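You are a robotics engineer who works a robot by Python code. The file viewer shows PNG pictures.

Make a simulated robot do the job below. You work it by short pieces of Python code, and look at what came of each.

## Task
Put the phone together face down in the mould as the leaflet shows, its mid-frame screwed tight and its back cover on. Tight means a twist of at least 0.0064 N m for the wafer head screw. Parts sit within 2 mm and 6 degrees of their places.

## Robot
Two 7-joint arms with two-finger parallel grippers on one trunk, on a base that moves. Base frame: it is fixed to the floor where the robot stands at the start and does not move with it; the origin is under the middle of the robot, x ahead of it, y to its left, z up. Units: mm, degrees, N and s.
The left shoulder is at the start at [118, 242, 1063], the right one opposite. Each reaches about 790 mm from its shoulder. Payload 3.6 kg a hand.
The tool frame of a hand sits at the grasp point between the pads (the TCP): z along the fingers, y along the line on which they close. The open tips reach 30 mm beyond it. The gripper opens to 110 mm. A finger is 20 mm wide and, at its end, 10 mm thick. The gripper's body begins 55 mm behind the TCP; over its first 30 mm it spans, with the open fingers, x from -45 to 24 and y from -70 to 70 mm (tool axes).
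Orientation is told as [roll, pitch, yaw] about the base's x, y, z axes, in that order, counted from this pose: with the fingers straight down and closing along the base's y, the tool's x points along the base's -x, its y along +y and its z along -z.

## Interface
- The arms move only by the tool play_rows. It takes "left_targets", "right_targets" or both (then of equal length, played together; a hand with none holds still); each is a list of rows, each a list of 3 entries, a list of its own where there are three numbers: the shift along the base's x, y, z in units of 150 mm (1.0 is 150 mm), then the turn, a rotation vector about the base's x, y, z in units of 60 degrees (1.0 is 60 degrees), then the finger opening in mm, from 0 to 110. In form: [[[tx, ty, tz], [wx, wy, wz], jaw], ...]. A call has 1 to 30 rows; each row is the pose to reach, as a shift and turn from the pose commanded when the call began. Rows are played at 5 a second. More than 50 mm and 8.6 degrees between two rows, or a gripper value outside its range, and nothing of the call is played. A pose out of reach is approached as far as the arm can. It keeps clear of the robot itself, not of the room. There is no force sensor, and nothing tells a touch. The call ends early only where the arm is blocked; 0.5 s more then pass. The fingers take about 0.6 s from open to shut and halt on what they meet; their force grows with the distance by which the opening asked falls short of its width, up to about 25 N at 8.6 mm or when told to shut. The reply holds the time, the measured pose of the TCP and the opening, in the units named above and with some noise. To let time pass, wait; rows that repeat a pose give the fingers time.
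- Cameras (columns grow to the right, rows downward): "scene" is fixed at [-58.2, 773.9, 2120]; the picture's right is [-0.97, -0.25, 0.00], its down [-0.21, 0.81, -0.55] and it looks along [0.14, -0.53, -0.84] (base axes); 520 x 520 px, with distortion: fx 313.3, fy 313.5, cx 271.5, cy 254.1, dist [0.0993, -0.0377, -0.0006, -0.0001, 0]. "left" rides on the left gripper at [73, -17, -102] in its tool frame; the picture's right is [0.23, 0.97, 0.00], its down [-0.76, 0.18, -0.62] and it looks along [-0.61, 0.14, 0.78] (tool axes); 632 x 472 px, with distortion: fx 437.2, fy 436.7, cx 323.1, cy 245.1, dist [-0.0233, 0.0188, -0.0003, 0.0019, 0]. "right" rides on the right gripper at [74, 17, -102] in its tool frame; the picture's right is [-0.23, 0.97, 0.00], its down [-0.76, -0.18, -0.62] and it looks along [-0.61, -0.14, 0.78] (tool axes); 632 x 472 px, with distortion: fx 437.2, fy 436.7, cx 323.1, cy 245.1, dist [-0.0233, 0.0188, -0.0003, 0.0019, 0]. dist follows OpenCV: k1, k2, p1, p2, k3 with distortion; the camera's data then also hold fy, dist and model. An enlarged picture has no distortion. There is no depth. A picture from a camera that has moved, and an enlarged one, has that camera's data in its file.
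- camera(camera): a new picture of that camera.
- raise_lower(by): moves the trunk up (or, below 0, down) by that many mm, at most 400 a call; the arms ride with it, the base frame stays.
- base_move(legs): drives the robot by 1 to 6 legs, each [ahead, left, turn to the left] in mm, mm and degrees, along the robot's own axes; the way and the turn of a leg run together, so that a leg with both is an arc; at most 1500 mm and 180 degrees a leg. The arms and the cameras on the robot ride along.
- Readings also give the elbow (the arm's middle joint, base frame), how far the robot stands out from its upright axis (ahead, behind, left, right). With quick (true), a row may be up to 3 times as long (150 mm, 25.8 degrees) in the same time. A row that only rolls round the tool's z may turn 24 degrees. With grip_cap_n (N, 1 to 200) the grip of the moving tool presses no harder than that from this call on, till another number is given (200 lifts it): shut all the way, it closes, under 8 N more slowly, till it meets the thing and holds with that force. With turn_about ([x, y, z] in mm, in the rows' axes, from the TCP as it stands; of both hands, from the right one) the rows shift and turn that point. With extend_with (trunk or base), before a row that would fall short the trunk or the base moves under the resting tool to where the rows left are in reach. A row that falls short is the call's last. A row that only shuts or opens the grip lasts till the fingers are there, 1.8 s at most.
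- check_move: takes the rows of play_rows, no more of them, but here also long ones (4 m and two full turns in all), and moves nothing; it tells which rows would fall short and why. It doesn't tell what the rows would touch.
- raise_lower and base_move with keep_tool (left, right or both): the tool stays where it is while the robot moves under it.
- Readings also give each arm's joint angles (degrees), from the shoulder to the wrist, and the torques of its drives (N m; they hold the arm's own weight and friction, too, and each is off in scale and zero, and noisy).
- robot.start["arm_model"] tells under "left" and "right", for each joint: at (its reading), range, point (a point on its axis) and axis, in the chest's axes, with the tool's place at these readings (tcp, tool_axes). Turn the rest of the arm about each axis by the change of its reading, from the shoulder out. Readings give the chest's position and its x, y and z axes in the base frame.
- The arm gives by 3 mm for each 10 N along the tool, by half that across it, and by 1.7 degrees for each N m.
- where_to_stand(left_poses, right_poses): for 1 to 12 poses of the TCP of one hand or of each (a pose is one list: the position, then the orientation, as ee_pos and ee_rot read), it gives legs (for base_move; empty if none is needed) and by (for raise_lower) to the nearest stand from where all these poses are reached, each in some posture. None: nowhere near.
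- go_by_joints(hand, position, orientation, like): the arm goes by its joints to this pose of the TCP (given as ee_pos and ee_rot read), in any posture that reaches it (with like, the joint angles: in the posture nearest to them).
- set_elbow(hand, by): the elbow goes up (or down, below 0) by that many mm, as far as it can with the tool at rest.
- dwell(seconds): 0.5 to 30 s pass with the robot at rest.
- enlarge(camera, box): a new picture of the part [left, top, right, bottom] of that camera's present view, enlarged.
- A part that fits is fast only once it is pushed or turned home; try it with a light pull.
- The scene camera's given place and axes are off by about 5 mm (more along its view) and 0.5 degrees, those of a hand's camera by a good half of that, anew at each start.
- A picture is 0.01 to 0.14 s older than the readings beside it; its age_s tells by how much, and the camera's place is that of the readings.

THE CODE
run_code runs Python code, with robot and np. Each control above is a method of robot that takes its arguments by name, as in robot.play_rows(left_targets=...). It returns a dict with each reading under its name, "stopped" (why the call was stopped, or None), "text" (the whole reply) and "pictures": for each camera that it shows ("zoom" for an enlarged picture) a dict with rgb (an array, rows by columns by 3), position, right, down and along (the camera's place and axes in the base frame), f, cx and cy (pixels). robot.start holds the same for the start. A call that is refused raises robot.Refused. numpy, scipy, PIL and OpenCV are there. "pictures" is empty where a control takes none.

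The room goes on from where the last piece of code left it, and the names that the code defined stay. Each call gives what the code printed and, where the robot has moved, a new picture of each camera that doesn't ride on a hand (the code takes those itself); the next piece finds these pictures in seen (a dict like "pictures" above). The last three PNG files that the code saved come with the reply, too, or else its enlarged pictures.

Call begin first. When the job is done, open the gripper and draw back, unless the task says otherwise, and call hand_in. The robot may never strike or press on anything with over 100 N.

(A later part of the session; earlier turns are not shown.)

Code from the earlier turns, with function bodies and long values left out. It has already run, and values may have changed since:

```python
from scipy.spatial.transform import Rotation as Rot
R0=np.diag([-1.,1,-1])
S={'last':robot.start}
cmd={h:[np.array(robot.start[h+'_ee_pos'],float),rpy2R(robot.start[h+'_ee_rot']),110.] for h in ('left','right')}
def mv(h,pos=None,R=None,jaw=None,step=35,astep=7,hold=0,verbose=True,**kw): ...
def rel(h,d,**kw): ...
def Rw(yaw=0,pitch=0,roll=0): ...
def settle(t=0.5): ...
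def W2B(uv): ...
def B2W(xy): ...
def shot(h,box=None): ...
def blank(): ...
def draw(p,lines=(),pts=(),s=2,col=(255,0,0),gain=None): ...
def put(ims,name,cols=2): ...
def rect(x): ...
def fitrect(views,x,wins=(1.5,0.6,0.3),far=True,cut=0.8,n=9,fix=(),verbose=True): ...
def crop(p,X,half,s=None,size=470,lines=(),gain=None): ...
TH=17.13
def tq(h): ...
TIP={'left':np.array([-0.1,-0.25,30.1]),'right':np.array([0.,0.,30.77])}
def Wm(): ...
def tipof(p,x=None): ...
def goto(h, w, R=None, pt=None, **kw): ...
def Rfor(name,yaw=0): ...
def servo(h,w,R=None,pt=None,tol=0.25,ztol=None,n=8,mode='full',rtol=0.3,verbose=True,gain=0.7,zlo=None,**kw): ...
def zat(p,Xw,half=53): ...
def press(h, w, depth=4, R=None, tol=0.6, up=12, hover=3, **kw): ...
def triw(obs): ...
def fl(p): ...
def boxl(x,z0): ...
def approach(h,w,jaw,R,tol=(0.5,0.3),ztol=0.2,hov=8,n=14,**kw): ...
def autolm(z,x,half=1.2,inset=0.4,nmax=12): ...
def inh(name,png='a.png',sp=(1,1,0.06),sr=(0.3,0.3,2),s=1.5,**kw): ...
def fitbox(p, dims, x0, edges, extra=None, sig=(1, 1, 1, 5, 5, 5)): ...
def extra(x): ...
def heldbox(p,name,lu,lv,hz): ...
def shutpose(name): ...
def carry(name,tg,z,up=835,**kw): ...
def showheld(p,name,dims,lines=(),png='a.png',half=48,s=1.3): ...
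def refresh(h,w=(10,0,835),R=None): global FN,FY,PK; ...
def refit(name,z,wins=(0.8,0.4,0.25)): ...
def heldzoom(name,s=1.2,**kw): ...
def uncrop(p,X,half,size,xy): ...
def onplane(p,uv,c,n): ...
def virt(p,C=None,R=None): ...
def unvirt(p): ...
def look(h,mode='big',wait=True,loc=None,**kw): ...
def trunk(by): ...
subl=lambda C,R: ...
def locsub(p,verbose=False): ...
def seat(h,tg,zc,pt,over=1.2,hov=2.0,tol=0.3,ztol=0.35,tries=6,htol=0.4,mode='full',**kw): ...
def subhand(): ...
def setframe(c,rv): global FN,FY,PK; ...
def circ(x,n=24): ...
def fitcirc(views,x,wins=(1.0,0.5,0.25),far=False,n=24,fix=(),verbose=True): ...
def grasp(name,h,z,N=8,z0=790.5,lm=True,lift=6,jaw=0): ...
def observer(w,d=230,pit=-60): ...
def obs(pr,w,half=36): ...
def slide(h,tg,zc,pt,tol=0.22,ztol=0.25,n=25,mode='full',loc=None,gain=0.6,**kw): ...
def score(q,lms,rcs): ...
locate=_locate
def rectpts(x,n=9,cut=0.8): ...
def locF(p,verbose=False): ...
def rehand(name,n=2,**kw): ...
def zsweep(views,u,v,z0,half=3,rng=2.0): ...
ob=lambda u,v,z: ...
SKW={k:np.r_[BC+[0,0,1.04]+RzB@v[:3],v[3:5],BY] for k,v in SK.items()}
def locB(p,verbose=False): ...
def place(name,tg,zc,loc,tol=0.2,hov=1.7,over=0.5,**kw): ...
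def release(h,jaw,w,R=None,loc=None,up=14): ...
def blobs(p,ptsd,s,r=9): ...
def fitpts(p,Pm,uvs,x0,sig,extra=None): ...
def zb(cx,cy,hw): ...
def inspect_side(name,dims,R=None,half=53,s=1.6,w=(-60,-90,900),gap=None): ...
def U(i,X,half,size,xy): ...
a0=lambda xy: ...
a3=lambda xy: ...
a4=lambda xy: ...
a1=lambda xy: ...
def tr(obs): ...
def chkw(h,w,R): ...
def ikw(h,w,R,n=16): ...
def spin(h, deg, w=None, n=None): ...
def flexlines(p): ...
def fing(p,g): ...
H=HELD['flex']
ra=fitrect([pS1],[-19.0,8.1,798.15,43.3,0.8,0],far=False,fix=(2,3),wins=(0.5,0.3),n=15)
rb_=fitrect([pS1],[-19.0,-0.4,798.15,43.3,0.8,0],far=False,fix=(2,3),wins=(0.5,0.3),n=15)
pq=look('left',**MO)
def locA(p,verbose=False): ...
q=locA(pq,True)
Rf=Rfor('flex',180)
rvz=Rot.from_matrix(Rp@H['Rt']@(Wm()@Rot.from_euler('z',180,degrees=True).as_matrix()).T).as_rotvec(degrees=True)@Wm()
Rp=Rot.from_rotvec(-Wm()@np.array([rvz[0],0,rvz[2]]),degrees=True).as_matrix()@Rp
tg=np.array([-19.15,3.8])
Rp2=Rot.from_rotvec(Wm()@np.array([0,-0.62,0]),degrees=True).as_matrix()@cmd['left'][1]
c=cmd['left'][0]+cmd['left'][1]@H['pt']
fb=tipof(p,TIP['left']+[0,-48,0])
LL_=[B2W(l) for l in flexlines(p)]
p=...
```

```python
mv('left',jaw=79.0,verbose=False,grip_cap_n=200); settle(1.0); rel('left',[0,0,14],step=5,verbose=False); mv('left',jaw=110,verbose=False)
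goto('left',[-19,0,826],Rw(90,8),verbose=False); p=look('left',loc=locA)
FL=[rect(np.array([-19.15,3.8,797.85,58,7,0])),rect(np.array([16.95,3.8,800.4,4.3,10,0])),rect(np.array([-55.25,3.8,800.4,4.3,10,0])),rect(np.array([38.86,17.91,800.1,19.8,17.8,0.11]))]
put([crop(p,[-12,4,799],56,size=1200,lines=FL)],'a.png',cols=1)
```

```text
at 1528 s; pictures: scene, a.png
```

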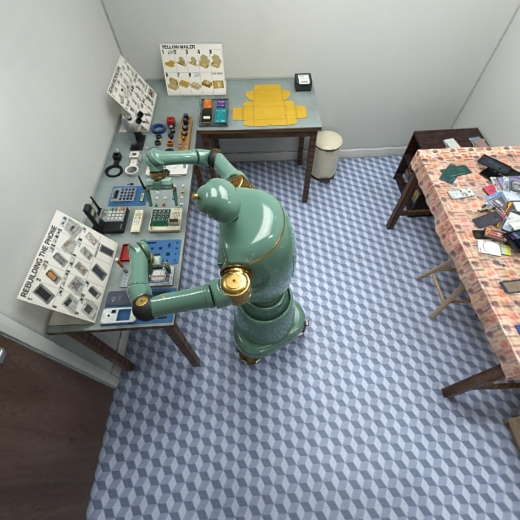

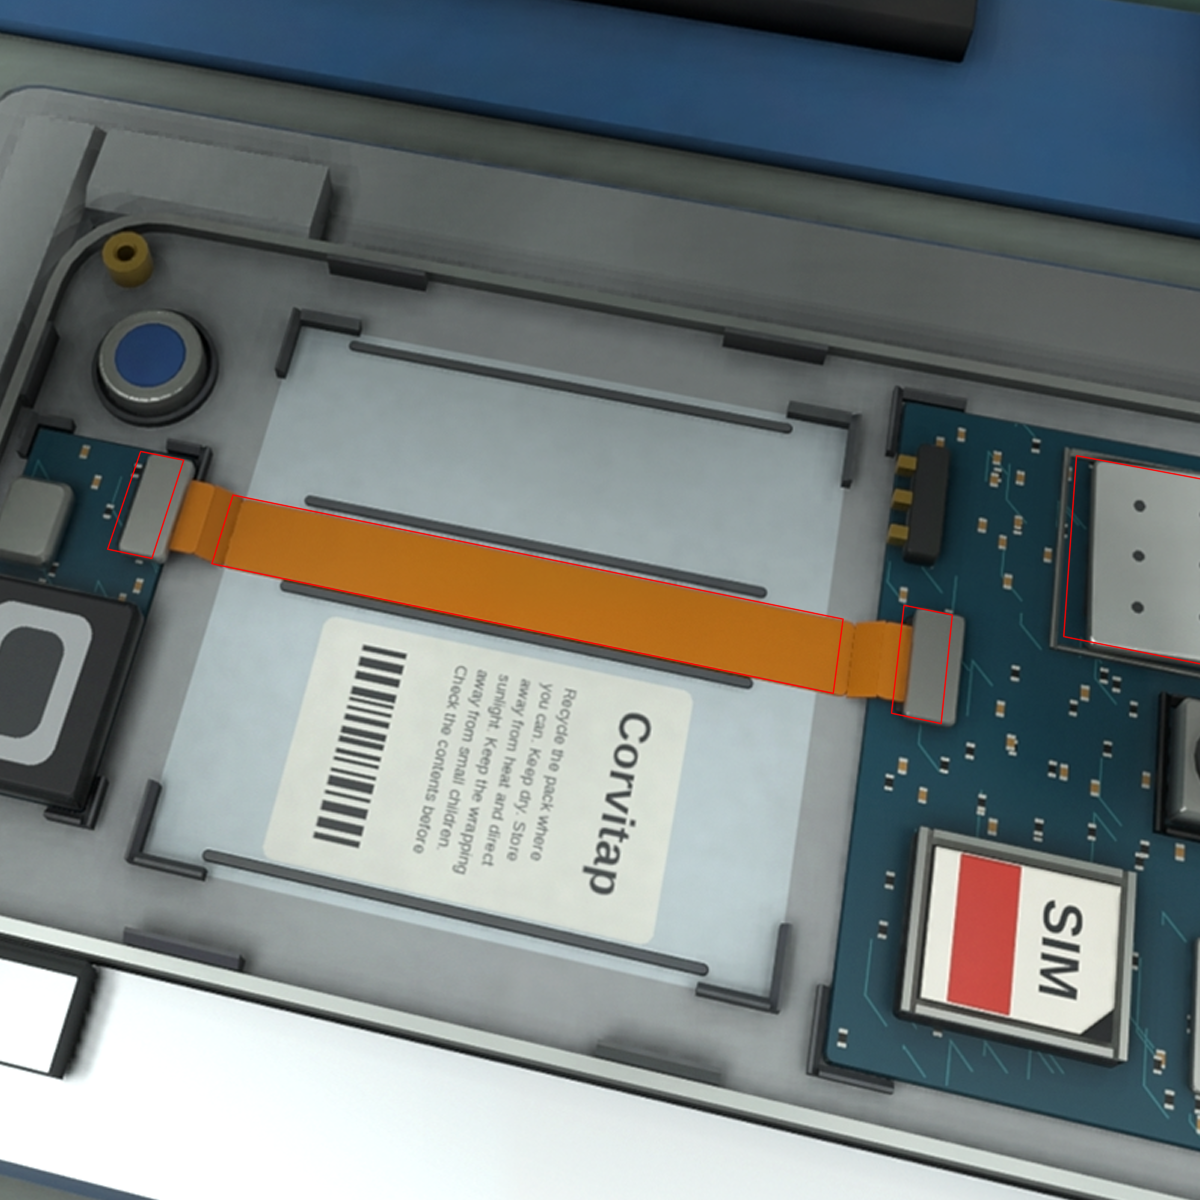

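```python
pfl=p
goto('left',[-19,0,880],Rw(90,0),verbose=False); goto('left',[-40,150,920],Rw(180,0),verbose=False); goto('left',[-60,200,950],Rw(270,-30),verbose=False)
goto('right',[-40,-150,930],Rw(0,0),verbose=False); goto('right',[30,0,880],Rw(0,0),verbose=False); print(S['last']['right_joint angles'])
goto('right',[40,5,824],Rw(0,5),verbose=False); pa=look('right',loc=locB)
goto('right',[25,20,824],Rw(0,-20),verbose=False); pb=look('right',loc=locB)
SH=[rect(np.array([38.86,17.91,800.1,19.8,17.8,0.11]))]
put([crop(pa,[39,17,800],18,size=750,lines=SH),crop(pb,[39,17,800],18,size=750,lines=SH)],'a.png',cols=2)
```

```text
[97.2, 6.0, -84.9, 71.6, 120.9, -113.2, 100.7]
at 1544 s; pictures: scene, a.png
```

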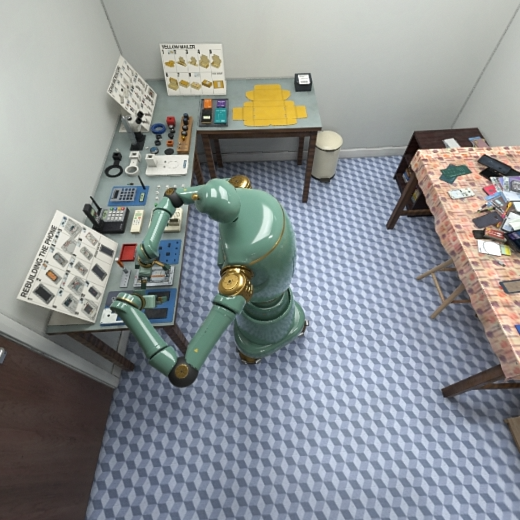

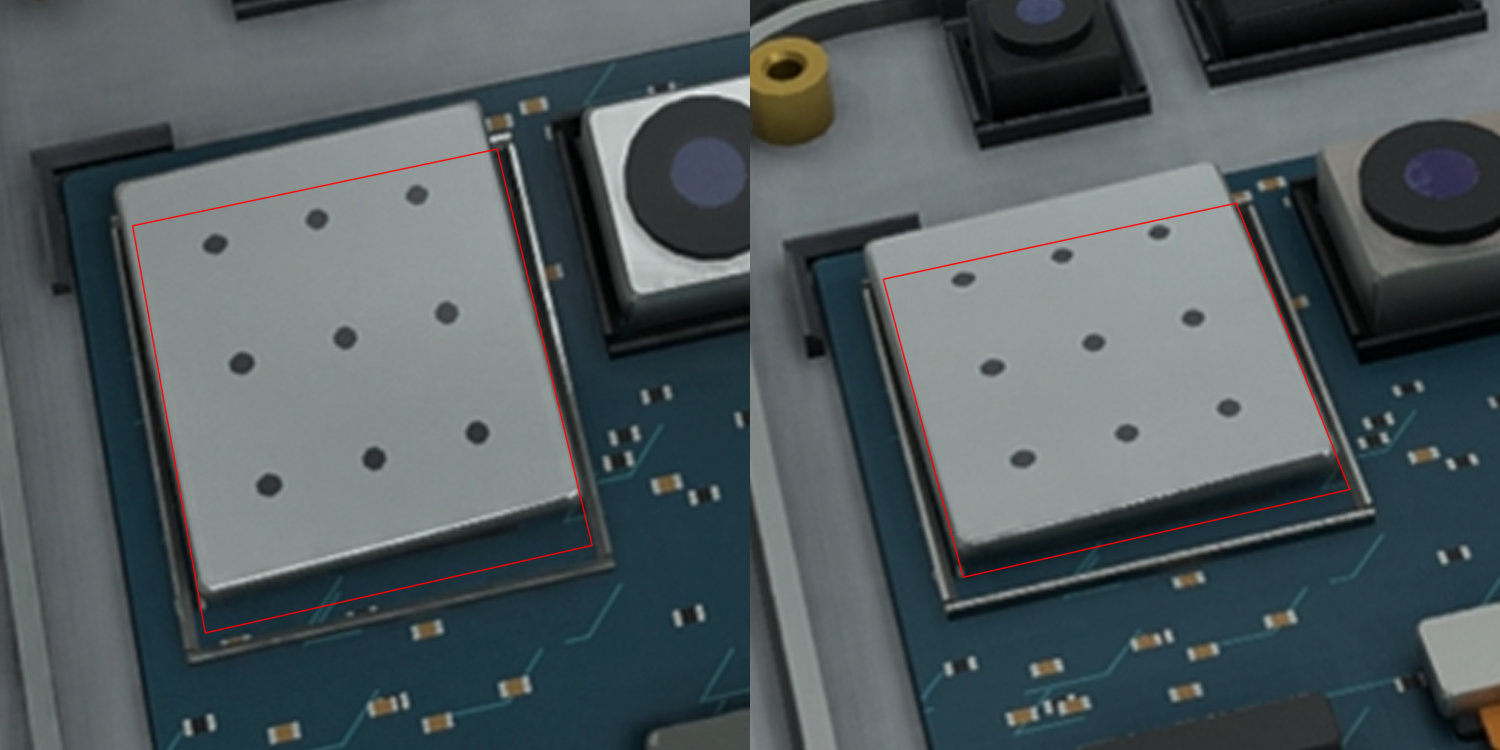

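```python
xs=fitrect([pa,pb],[40.9,18.1,800.5,19.8,17.8,1],far=False,fix=(3,4),wins=(1.0,0.5,0.3))
R=Rw(0,-28); CN=TIP['right']+np.array([10,0,0.])
goto('right',[53.5,18.5,820],R,pt=CN,jaw=0,verbose=False,grip_cap_n=12); settle()
p=servo('right',[53.2,18.5,805],R,pt=CN,tol=0.6,ztol=0.8,loc=locB)
p=servo('right',[52.8,18.5,799.9],R,pt=CN,tol=0.6,ztol=0.35,loc=locB); print(tq('right'))
z=zat(p,[42,18,800],60)
put([draw(z,[W2B(SH[0])],s=1.2,gain=0.8),draw(shot('right'),s=1.2)],'a.png')
```

```text
[ 40.51  18.15 801.41  19.8   17.8    2.18] n [13 10 14 18] med 0.033
servo right it 2 at [ 53.69  18.68 804.52] err [ 0.49  0.18 -0.48] rot err [-0.02  0.15  0.08] sd [0.1  0.04 0.09] OK
servo right it 7 at [ 52.67  18.62 799.57] err [-0.13  0.12 -0.33] rot err [-0.01  0.24  0.07] sd [0.09 0.04 0.08] OK
[14.98 -1.22  6.88  1.35 -0.5  -0.17  0.14]
at 1557 s; pictures: scene, a.png
```

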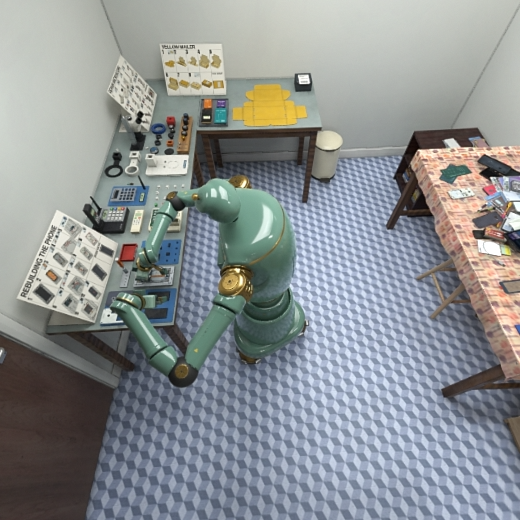

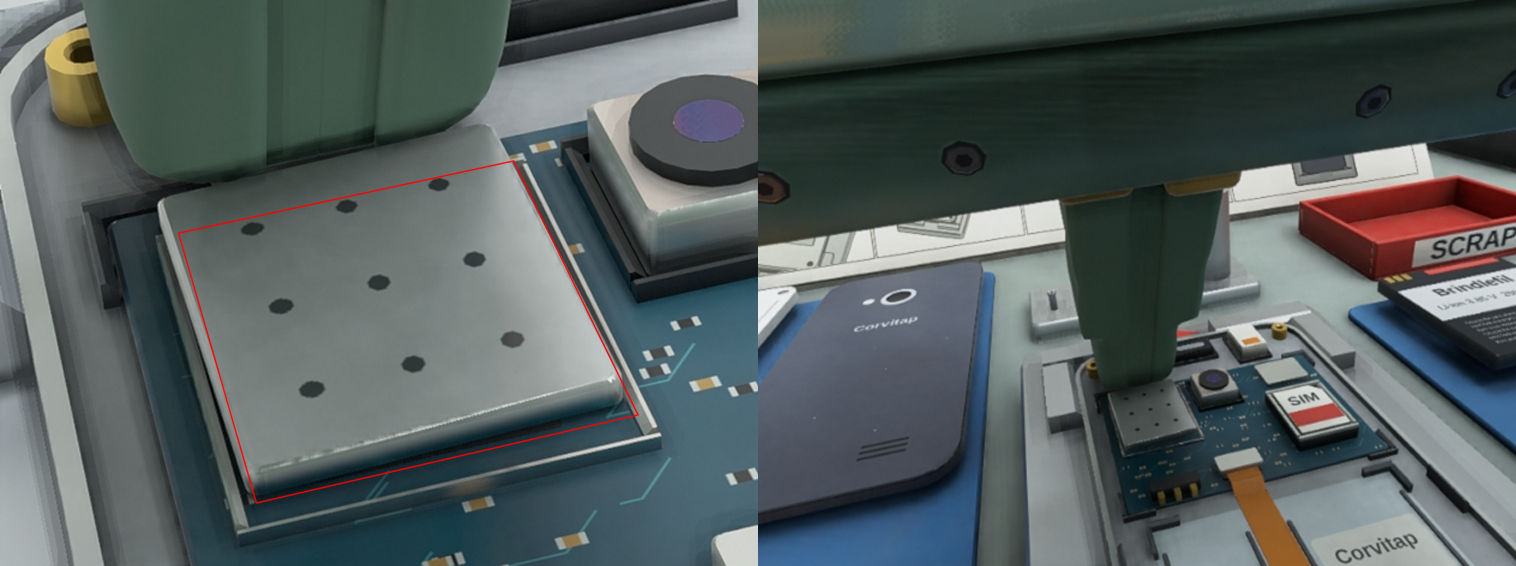

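```python
ims=[]
for ut in (51.6,50.9,50.3):
    p=look('right','full',loc=locB); t=tipof(p,CN)
    rel('right',Wm()@np.array([ut-t[0],0.5*(18.5-t[1]),0.5*(799.8-t[2])]),verbose=False); p=look('right','full',loc=locB); print(tipof(p,CN),tq('right')[:3])
    ims.append(draw(zat(p,[42,18,800],60),[W2B(SH[0])],s=1.1,gain=0.8))
put(ims,'a.png',cols=2)
```

```text
[ 51.67  17.85 799.36] [14.75 -1.43  6.86]
[ 51.17  18.09 799.7 ] [14.91 -1.1   6.91]
[ 49.96  17.43 800.47] [14.97 -1.27  6.86]
at 1561 s; pictures: scene, a.png
```

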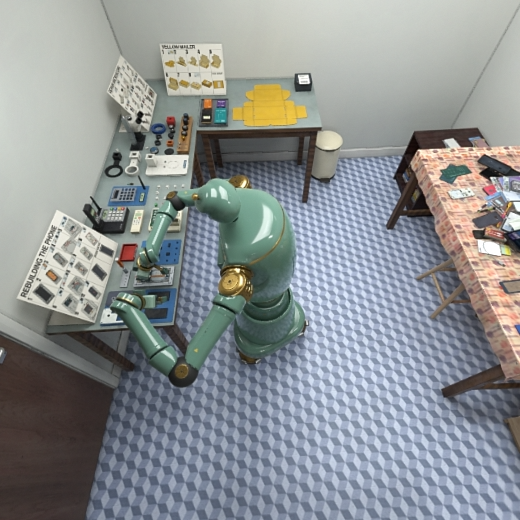

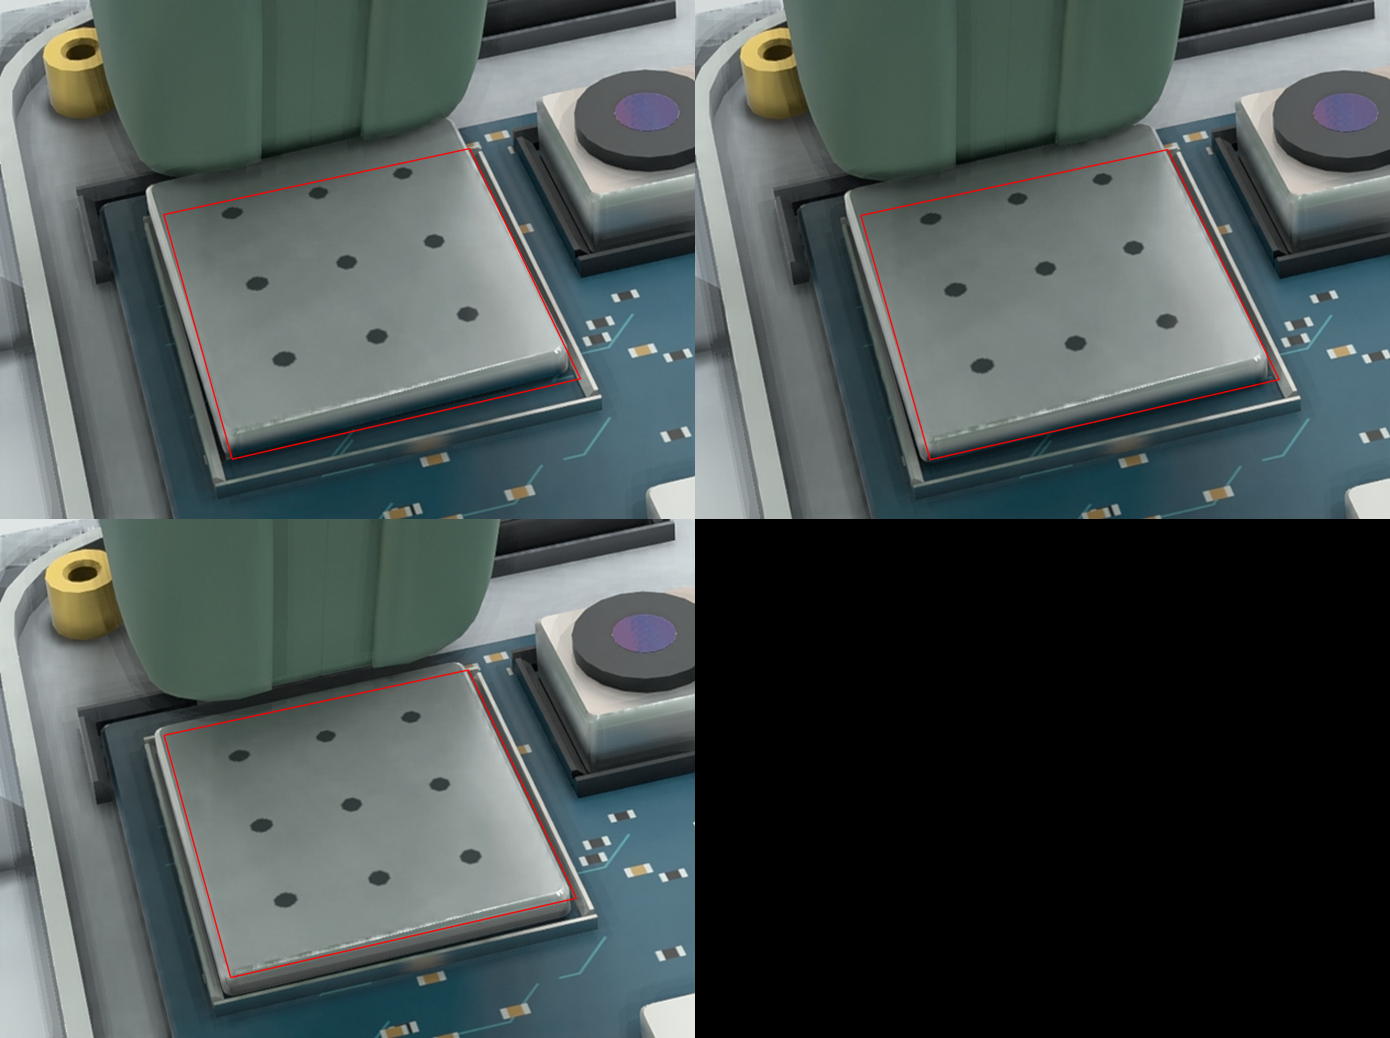

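```python
rel('right',Wm()@np.array([1.5,0,10]),step=5,verbose=False)
goto('right',[25,20,824],Rw(0,-20),jaw=110,verbose=False); pb=look('right',loc=locB)
goto('right',[40,5,824],Rw(0,5),verbose=False); pa=look('right',loc=locB)
for du,dv in [(0,0),(5,5),(5,-5),(-5,5),(-5,-5)]: print((du,dv),zsweep([pa,pb],38.9+du,18+dv*0.9,800.3,half=2.2,rng=1.5))
put([crop(pa,[39,17,800],16,size=750,lines=SH),crop(pb,[39,17,800],16,size=750,lines=SH)],'a.png',cols=2)
```

```text
(0, 0) (800.35, 0.99)
(5, 5) (800.5, 0.99)
(5, -5) (800.6, 0.99)
(-5, 5) (800.2, 0.99)
(-5, -5) (800.3, 0.99)
at 1566 s; pictures: scene, a.png
```

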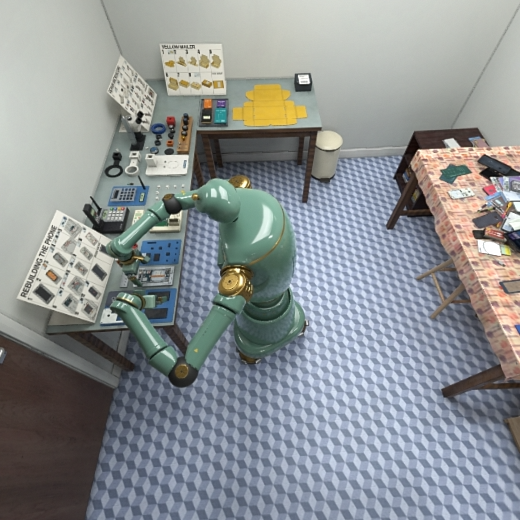

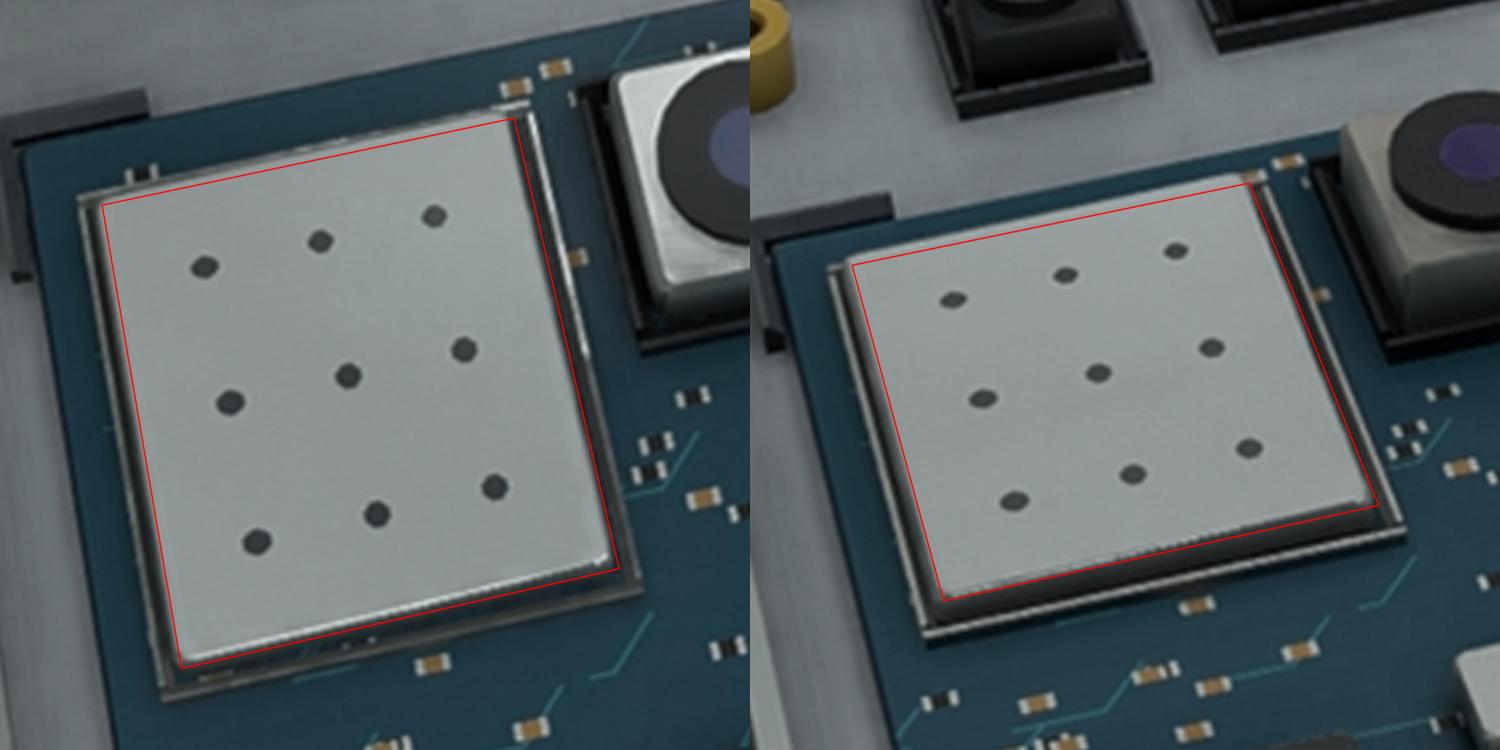

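```python
goto('right',[39,18.5,815],Rw(0),jaw=0,verbose=False,grip_cap_n=12); settle()
p=servo('right',[39.3,18.5,802.5],Rw(0),tol=0.6,ztol=0.7,loc=locB); t=tipof(p)
rel('right',[0,0,800.0-t[2]-0.8],verbose=False); p=look('right','full',loc=locB); print(tipof(p))
rel('right',Wm()@np.array([-0.6,0,-1.2]),verbose=False); p=look('right','full',loc=locB); print(tipof(p))
rel('right',[0,0,14],step=6,verbose=False)
goto('right',[25,20,824],Rw(0,-20),jaw=110,verbose=False); pb=look('right',loc=locB)
goto('right',[30,5,824],Rw(0,5),verbose=False); pa=look('right',loc=locB)
for du,dv in [(0,0),(5,5),(5,-5),(-5,5),(-5,-5)]: print((du,dv),zsweep([pa,pb],38.9+du,18+dv*0.9,800.3,half=2.2,rng=1.5))
pm=fitrect([pa,pb],[17.9,3.8,800.4,4.3,10,0],far=True,fix=(3,4))
put([crop(pa,[30,12,800],22,size=750,lines=SH+[rect(pm),rect(SKW['con'])]),crop(pb,[30,12,800],22,size=750,lines=SH+[rect(pm)])],'a.png',cols=2)
```

```text
servo right it 6 at [ 39.43  18.4  802.55] err [ 0.13 -0.1   0.05] rot err [ 0.21 -0.13 -0.11] sd [0.05 0.04 0.08] OK
[ 39.39  18.64 800.28]
[ 39.43  18.59 800.1 ]
(0, 0) (800.2, 0.99)
(5, 5) (800.25, 0.98)
(5, -5) (800.35, 0.99)
(-5, 5) (800.3, 1.0)
(-5, -5) (800.3, 0.99)
[ 18.     3.77 800.88   4.3   10.     0.07] n [18  0  0 18] med 0.012
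at 1582 s; pictures: scene, a.png
```

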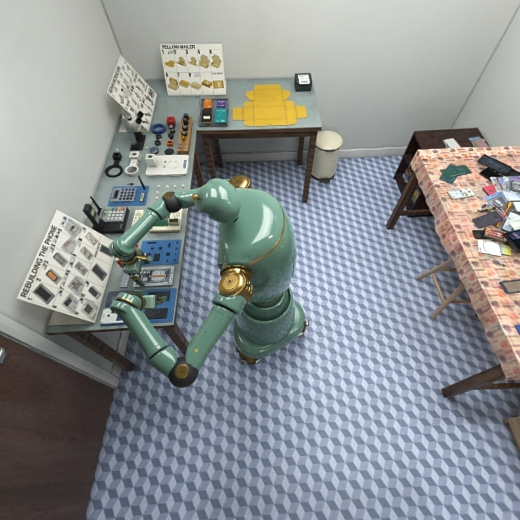

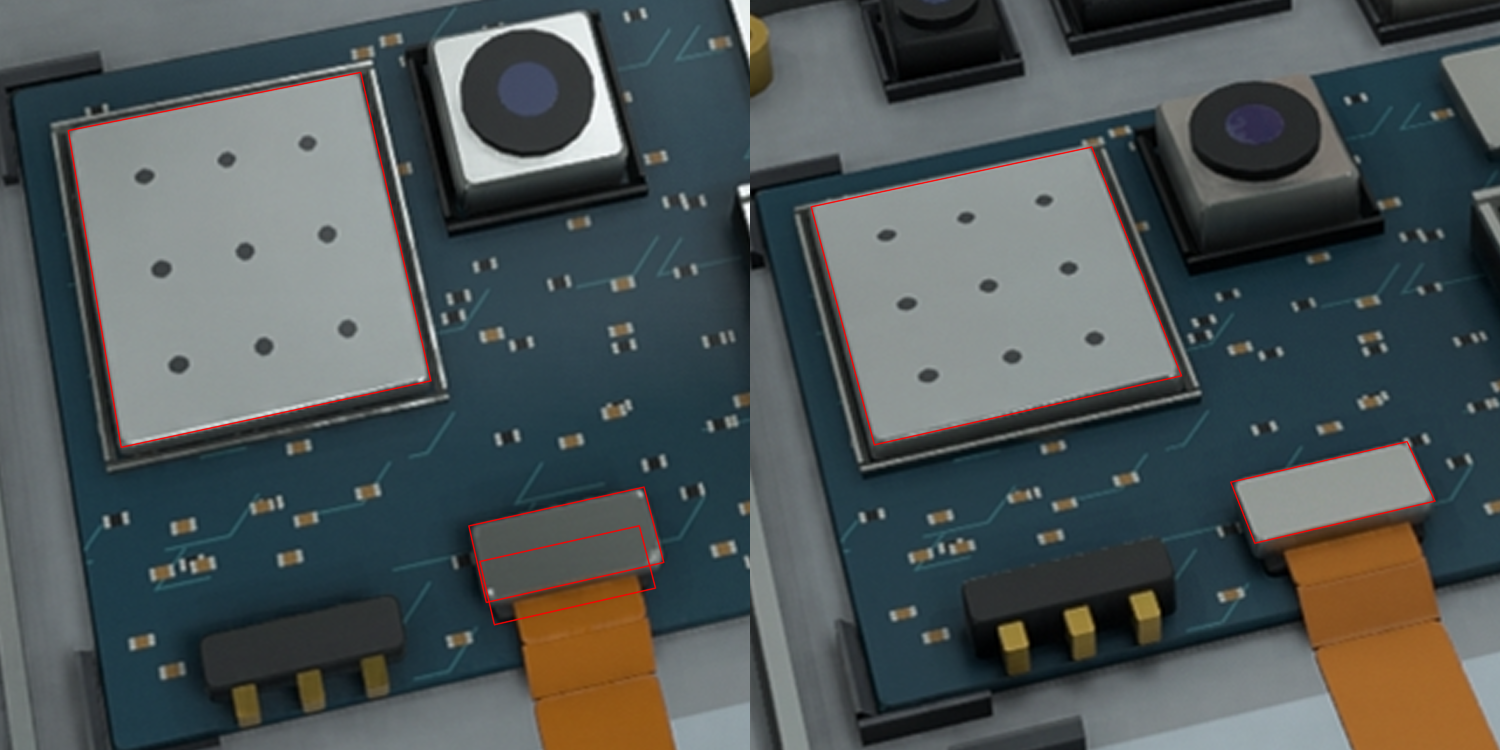

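```python
R=Rw(0,-28)
goto('right',[23.5,3,820],R,pt=CN,jaw=0,verbose=False,grip_cap_n=12); settle()
p=servo('right',[23.2,3,804],R,pt=CN,tol=0.6,ztol=0.8,loc=locB)
p=servo('right',[22.0,3,799.7],R,pt=CN,tol=0.6,ztol=0.35,loc=locB); print(tq('right'))
def plugu(p):
    z=zat(p,[14,4,799.5],53); x_=fitrect([z],[pm[0]-0.3,3.8,800.7,4.3,10,0],far=False,fix=(2,3,4,5),wins=(1.0,0.5,0.3),verbose=False); return z,x_
ims=[]; z,x_=plugu(p); print(x_); u0=x_[0]; CONL=[W2B(rect(np.array([16.9,3.8,800.7,4.3,10,0])))]
ims.append(draw(z,CONL,s=1.1,gain=0.8))
for ut in (20.7,20.1):
    t=tipof(p,CN)
    rel('right',Wm()@np.array([ut-t[0],0.5*(3-t[1]),0.5*(799.7-t[2])]),verbose=False); p=look('right','full',loc=locB); t=tipof(p,CN); print(t,'face at',t[0]-(800.6-t[2])*0.53,tq('right')[:3])
    z,x_=plugu(p); print(x_); ims.append(draw(z,CONL,s=1.1,gain=0.8))
    if t[0]-(800.6-t[2])*0.53<19.5: break
put(ims,'a.png',cols=2)
```

```text
servo right it 3 at [ 23.32   3.51 803.91] err [ 0.12  0.51 -0.09] rot err [ 0.1  -0.23  0.13] sd [0.11 0.06 0.08] OK
servo right it 8 at [ 22.52   3.65 800.33] err [0.52 0.65 0.63] rot err [ 0.05  0.22 -0.02] sd [0.14 0.08 0.09] not within tol
[14.5  -0.47  6.97  1.31 -0.49 -0.2   0.13]
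few
[ 17.7   3.8 800.7   4.3  10.    0. ]
[ 20.07   2.67 799.65] face at 19.56904792994663 [14.41 -1.38  6.99]
few
[ 17.7   3.8 800.7   4.3  10.    0. ]
[ 20.49   2.88 800.18] face at 20.26465164510146 [14.24 -0.84  6.97]
few
[ 17.7   3.8 800.7   4.3  10.    0. ]
at 1600 s; pictures: scene, a.png
```

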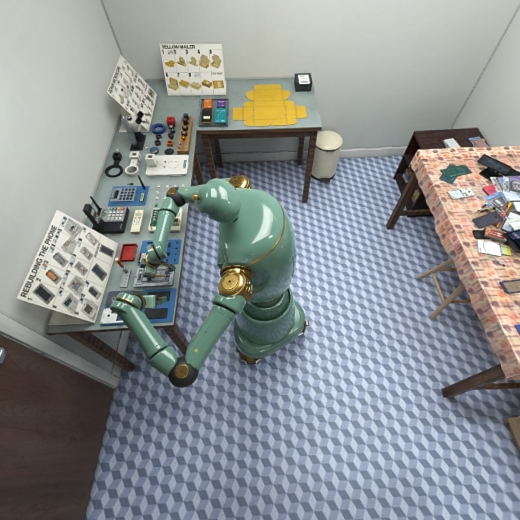

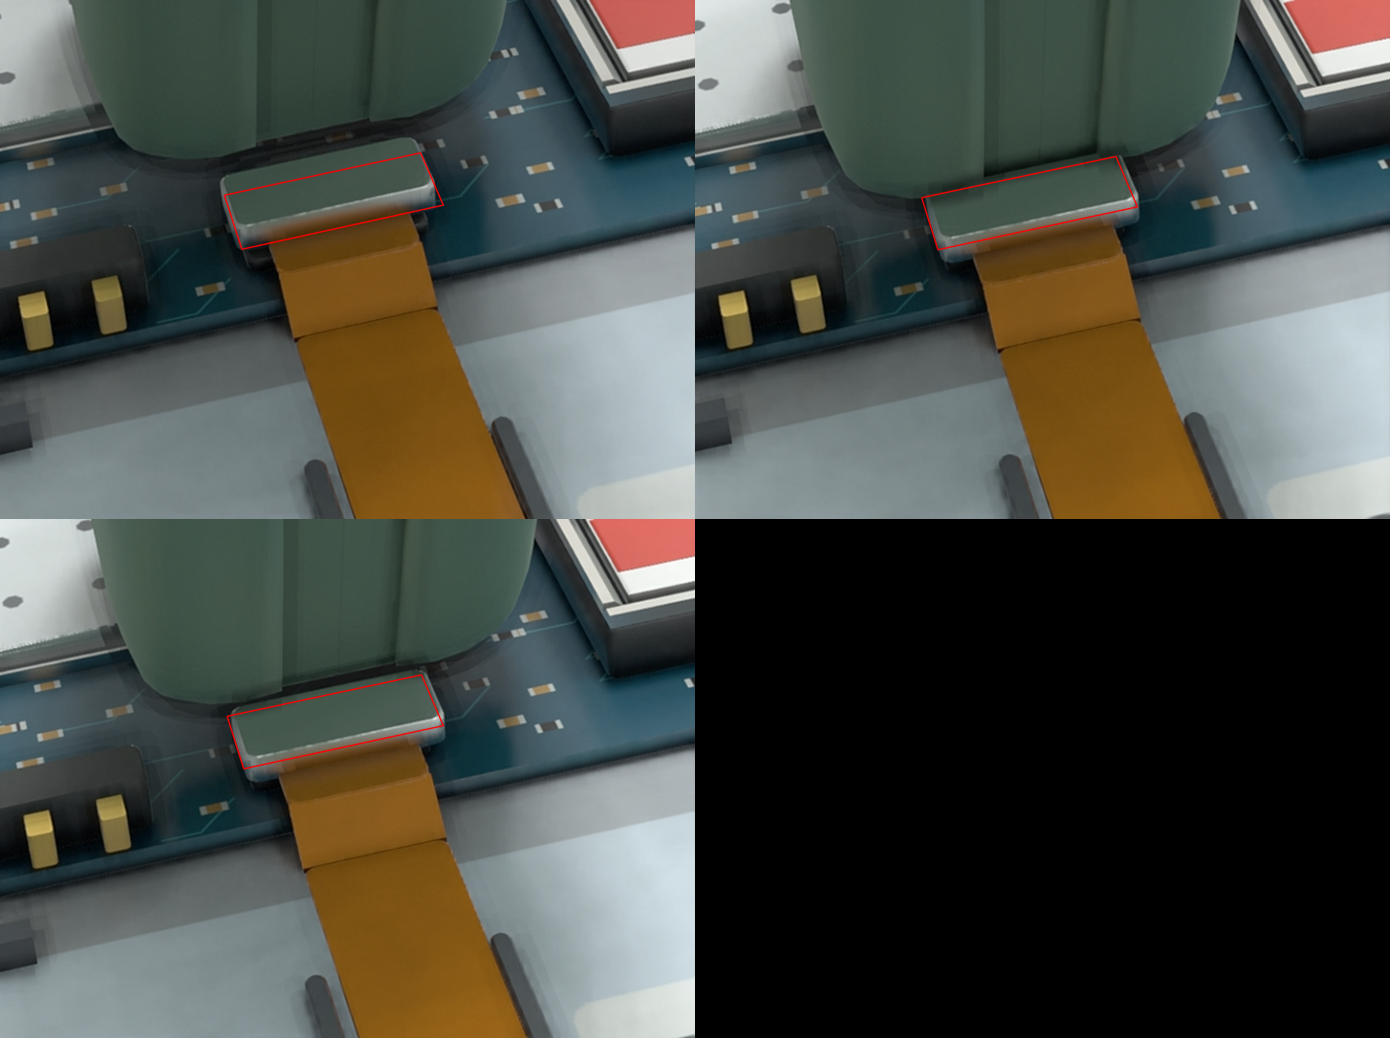

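```python
rel('right',Wm()@np.array([1.5,0,10]),step=5,verbose=False)
goto('right',[17,1.3,812],Rw(0),verbose=False)
press('right',[17,1.3,800.55],3.5,R=Rw(0),loc=locB,tol=0.7)
R=Rw(0,-10)
goto('right',[17,1.3,820],verbose=False); goto('right',[-55.2,4.8,820],R,pt=CN,verbose=False)
p=servo('right',[-55.2,4.8,804.5],R,pt=CN,tol=0.45,ztol=0.8,loc=locF); t=tipof(p,CN); t0=tq('right')
rel('right',[0,0,800.55-t[2]-3.5],step=2.5,verbose=False); p=look('right','full',loc=locF); print('pressed',tipof(p,CN),(tq('right')-t0)[:3])
z=zat(p,[-57,3,800],60)
rel('right',[0,0,18],step=6,verbose=False)
goto('right',[-25,0,850],Rw(0,8),jaw=110,verbose=False); pa=look('right',loc=locA)
FL=[rect(np.array([-19.15,3.8,797.85,58,7,0])),rect(np.array([16.95,3.8,800.55,4.3,10,0])),rect(np.array([-55.25,3.8,800.55,4.3,10,0])),SH[0]]
put([crop(pa,[-2,0,799],76,size=1300,lines=FL)],'a.png',cols=1); put(draw(z,s=1.2,gain=0.8),'b.png')
```

```text
servo right it 2 at [ 17.24   1.09 802.99] err [ 0.24 -0.21 -0.56] rot err [-0.21 -0.01  0.09] sd [0.13 0.08 0.09] OK
pressed at [ 16.62   1.38 800.65] dtorque [-2.66 -0.18 -1.74]
servo right it 8 at [-55.01   4.79 803.64] err [ 0.19 -0.01 -0.86] rot err [0.04 0.01 0.03] sd [0.07 0.09 0.09] not within tol
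pressed [-55.49   4.79 800.51] [-2.15  0.03 -2.07]
at 1622 s; pictures: scene, a.png, b.png
```

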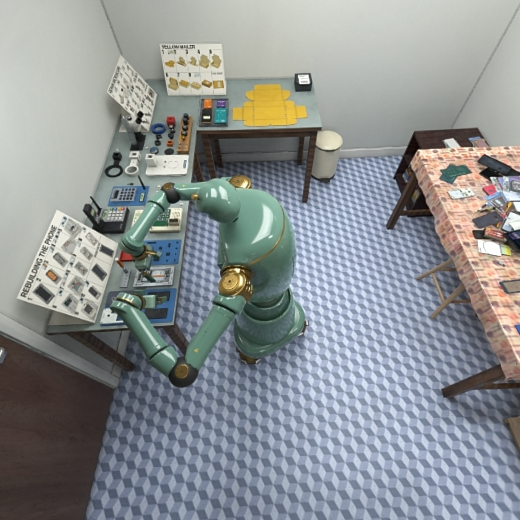

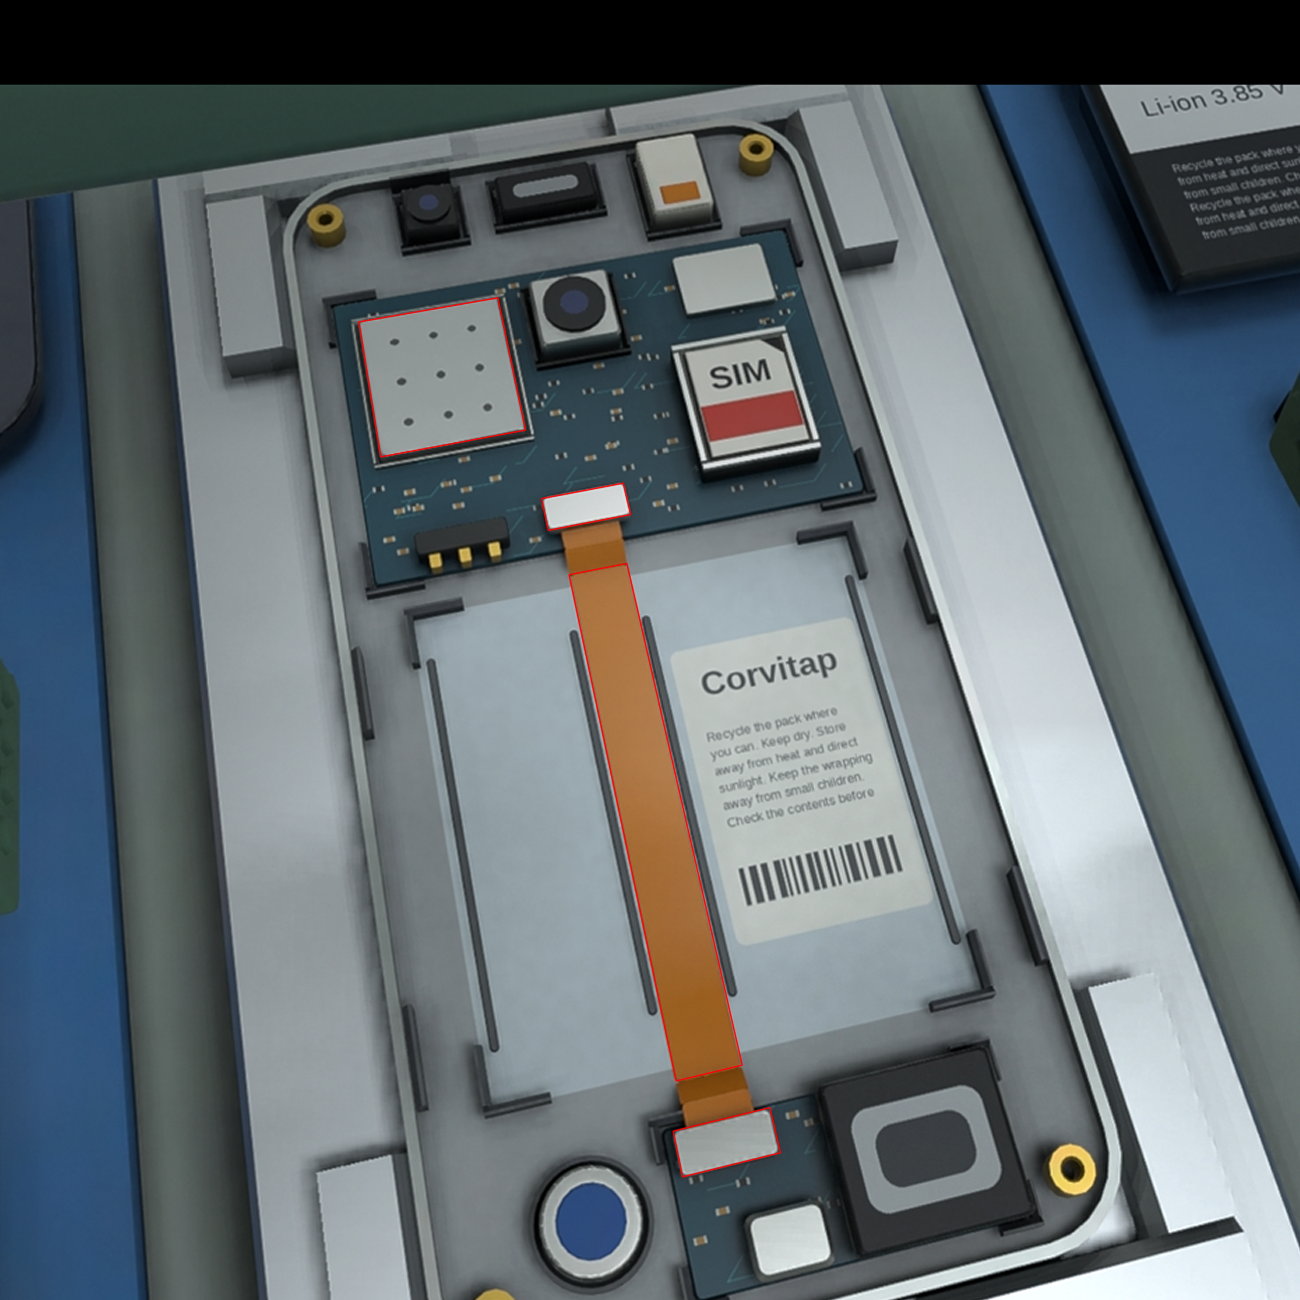

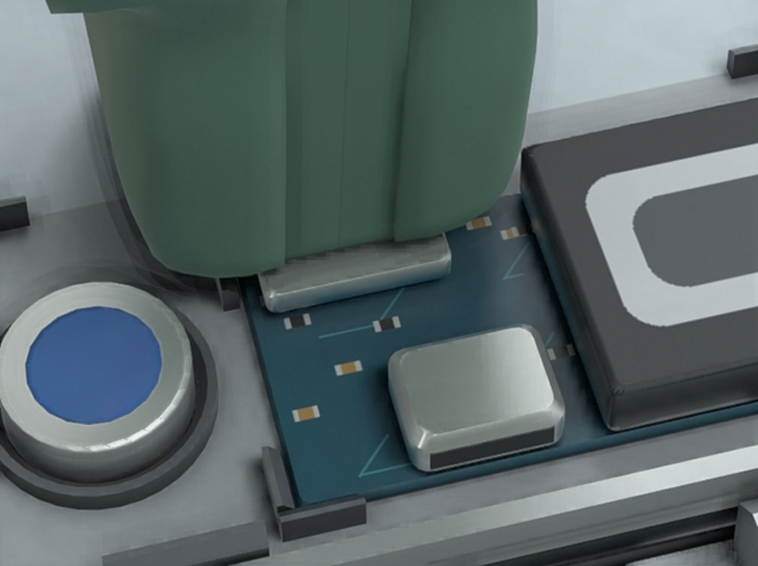

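```python
goto('right',[62,0,826],Rw(0,5),verbose=False); ptop=look('right',loc=locB)
imt=crop(ptop,[58,0,800],34,size=900)
goto('right',[0,-40,900],Rw(0),verbose=False); goto('right',[-60,-300,950],Rw(0),verbose=False)
goto('left',[-20,200,950],Rw(140,0),verbose=False); goto('left',[40,200,930],Rw(0,0),verbose=False)
MV=[]
for w,R in [([130,200,890],Rw(0,10)),([85,175,830],Rw(0,5)),([165,205,835],Rw(0,5))]:
    chkw('left',w,R); goto('left',w,R,jaw=110,verbose=False); MV.append(look('left'))
put(imt,'c.png')
put([crop(MV[0],[118,189,794],80,size=1000)],'a.png',cols=1)
put([crop(MV[1],[70,189,794],42,size=750),crop(MV[2],[160,189,794],42,size=750)],'b.png',cols=2)
```

```text
left hand would fall short: row 1 (row 1: joint 7 at its end (1 is at the shoulder); short by 46.0 mm and 5.0 degrees; another posture of the arm reaches the last pose; with extend_with the robot looks for a place from which the rows are in reach)
STOPPED None [('left hand out of reach, approached as far as the arm can', 'row 2 (row 2: joint 7 at its end (1 is at the shoulder); short by 11.0 mm and 1.0 degrees)')]
left t 1636.2 pos [693.6 405.8 937.3] err [0. 0. 0.] rot [ 0.1  5.5 17.2] gap 109.6
Traceback (most recent call last):
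  File "code183", line 7, in <module>
    chkw('left',w,R); goto('left',w,R,jaw=110,verbose=False); MV.append(look('left'))
                      ~~~~^^^^^^^^^^^^^^^^^^^^^^^^^^^^^^^^^^
  File "code39", line 7, in goto
    return mv(h,W2B(np.array(w,float))-R@pt,R,**kw)
  File "code4", line 36, in mv
    return play(h,mkrows(h,[(pos,R,jaw)],step,astep,hold),verbose,**kw)
  File "code13", line 10, in play
    raise RuntimeError('stopped')
RuntimeError: stopped
at 1636 s; pictures: scene, 4487_zoom.png, 4488_zoom.png, 4489_zoom.png
```

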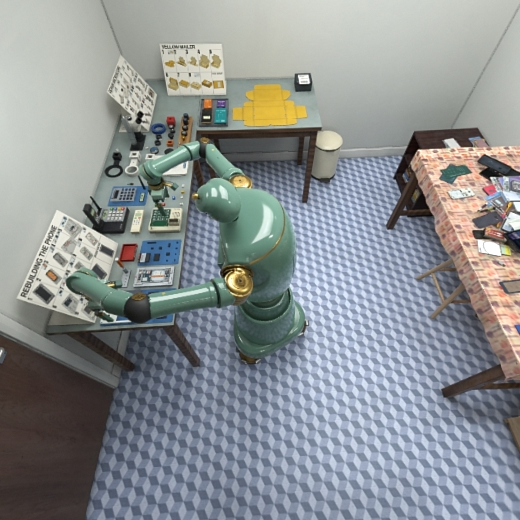

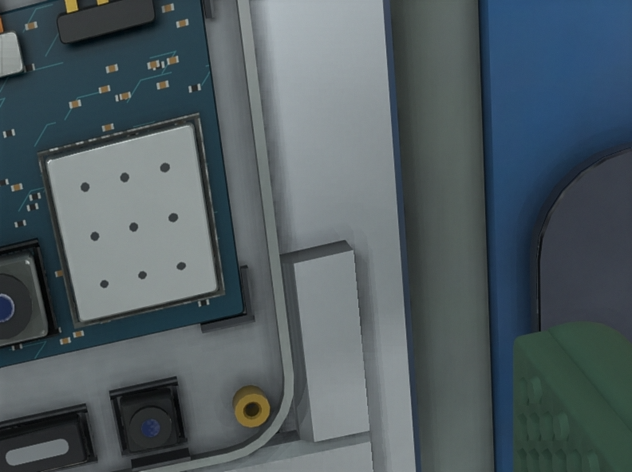

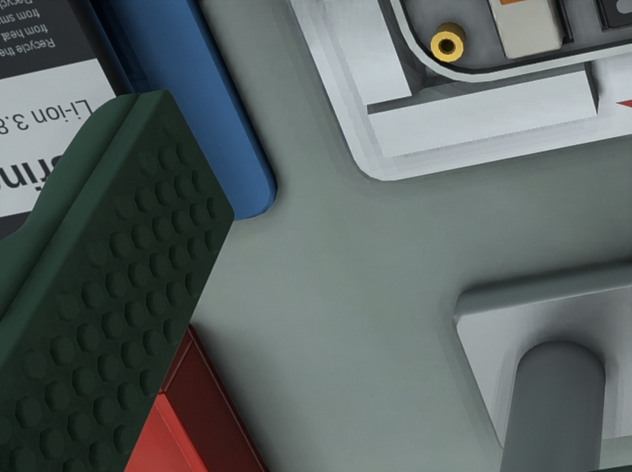

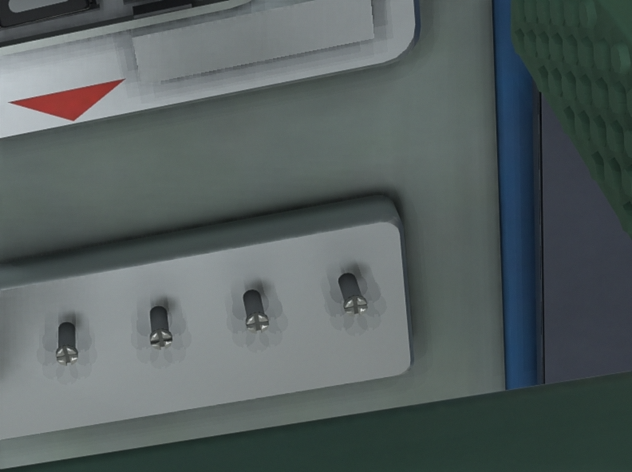

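```python
print(S['last']['left_joint angles'],S['last']['chest position'],S['last']['trunk travel left (down, up)'])
for w,a in [([118,189,791],(0,0)),([118,189,791],(180,0)),([118,104,789],(0,0)),([0,0,801],(0,0)),([0,0,801],(180,0))]:
    print(w,a,ikw('left',w,Rw(*a),24))
put(imt,'c.png')
```

```text
[120.7, 23.7, -123.5, 66.9, -88.6, 94.2, -172.7] [234.2, 64.2, 1119.2] [-231.0, 532.0]
[118, 189, 791] (0, 0) [[100, 22, -109, 59, -106, 85, -167], [76, 19, -56, 59, -164, 119, 172], [63, -7, 4, 59, 117, 141, 127], [67, 9, -29, 59, 80, -134, 72], [77, 20, -59, 59, 98, -117, 72], [114, -23, 143, 59, -111, -67, 1], [63, -8, 5, 59, 45, -141, 56], [114, -23, 143, 59, 32, 67, 144]]
[118, 189, 791] (180, 0) [[91, 23, -89, 59, -127, 98, 8], [63, -2, -7, 59, 129, 142, -46], [83, 22, -72, 59, 104, -108, -110], [67, 9, -27, 59, 79, -135, -109]]
[118, 104, 789] (0, 0) [[99, 10, -107, 51, -107, 88, -164], [66, -13, -3, 51, 125, 134, 143], [77, 6, -55, 51, 90, -118, 76], [67, -7, -16, 51, 59, -133, 69]]
[0, 0, 801] (0, 0) [[102, 8, -107, 80, -113, 87, -132], [85, 9, -83, 80, 108, -111, 107], [69, 4, -59, 80, 101, -136, 114], [56, -8, -38, 80, 129, 164, 152]]
[0, 0, 801] (180, 0) [[101, 8, -105, 80, -115, 89, 47], [59, -4, -43, 80, 145, 156, -15], [87, 9, -86, 80, 109, -107, -74], [70, 4, -61, 80, 102, -134, -67]]
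at 1636 s; pictures: c.png
```

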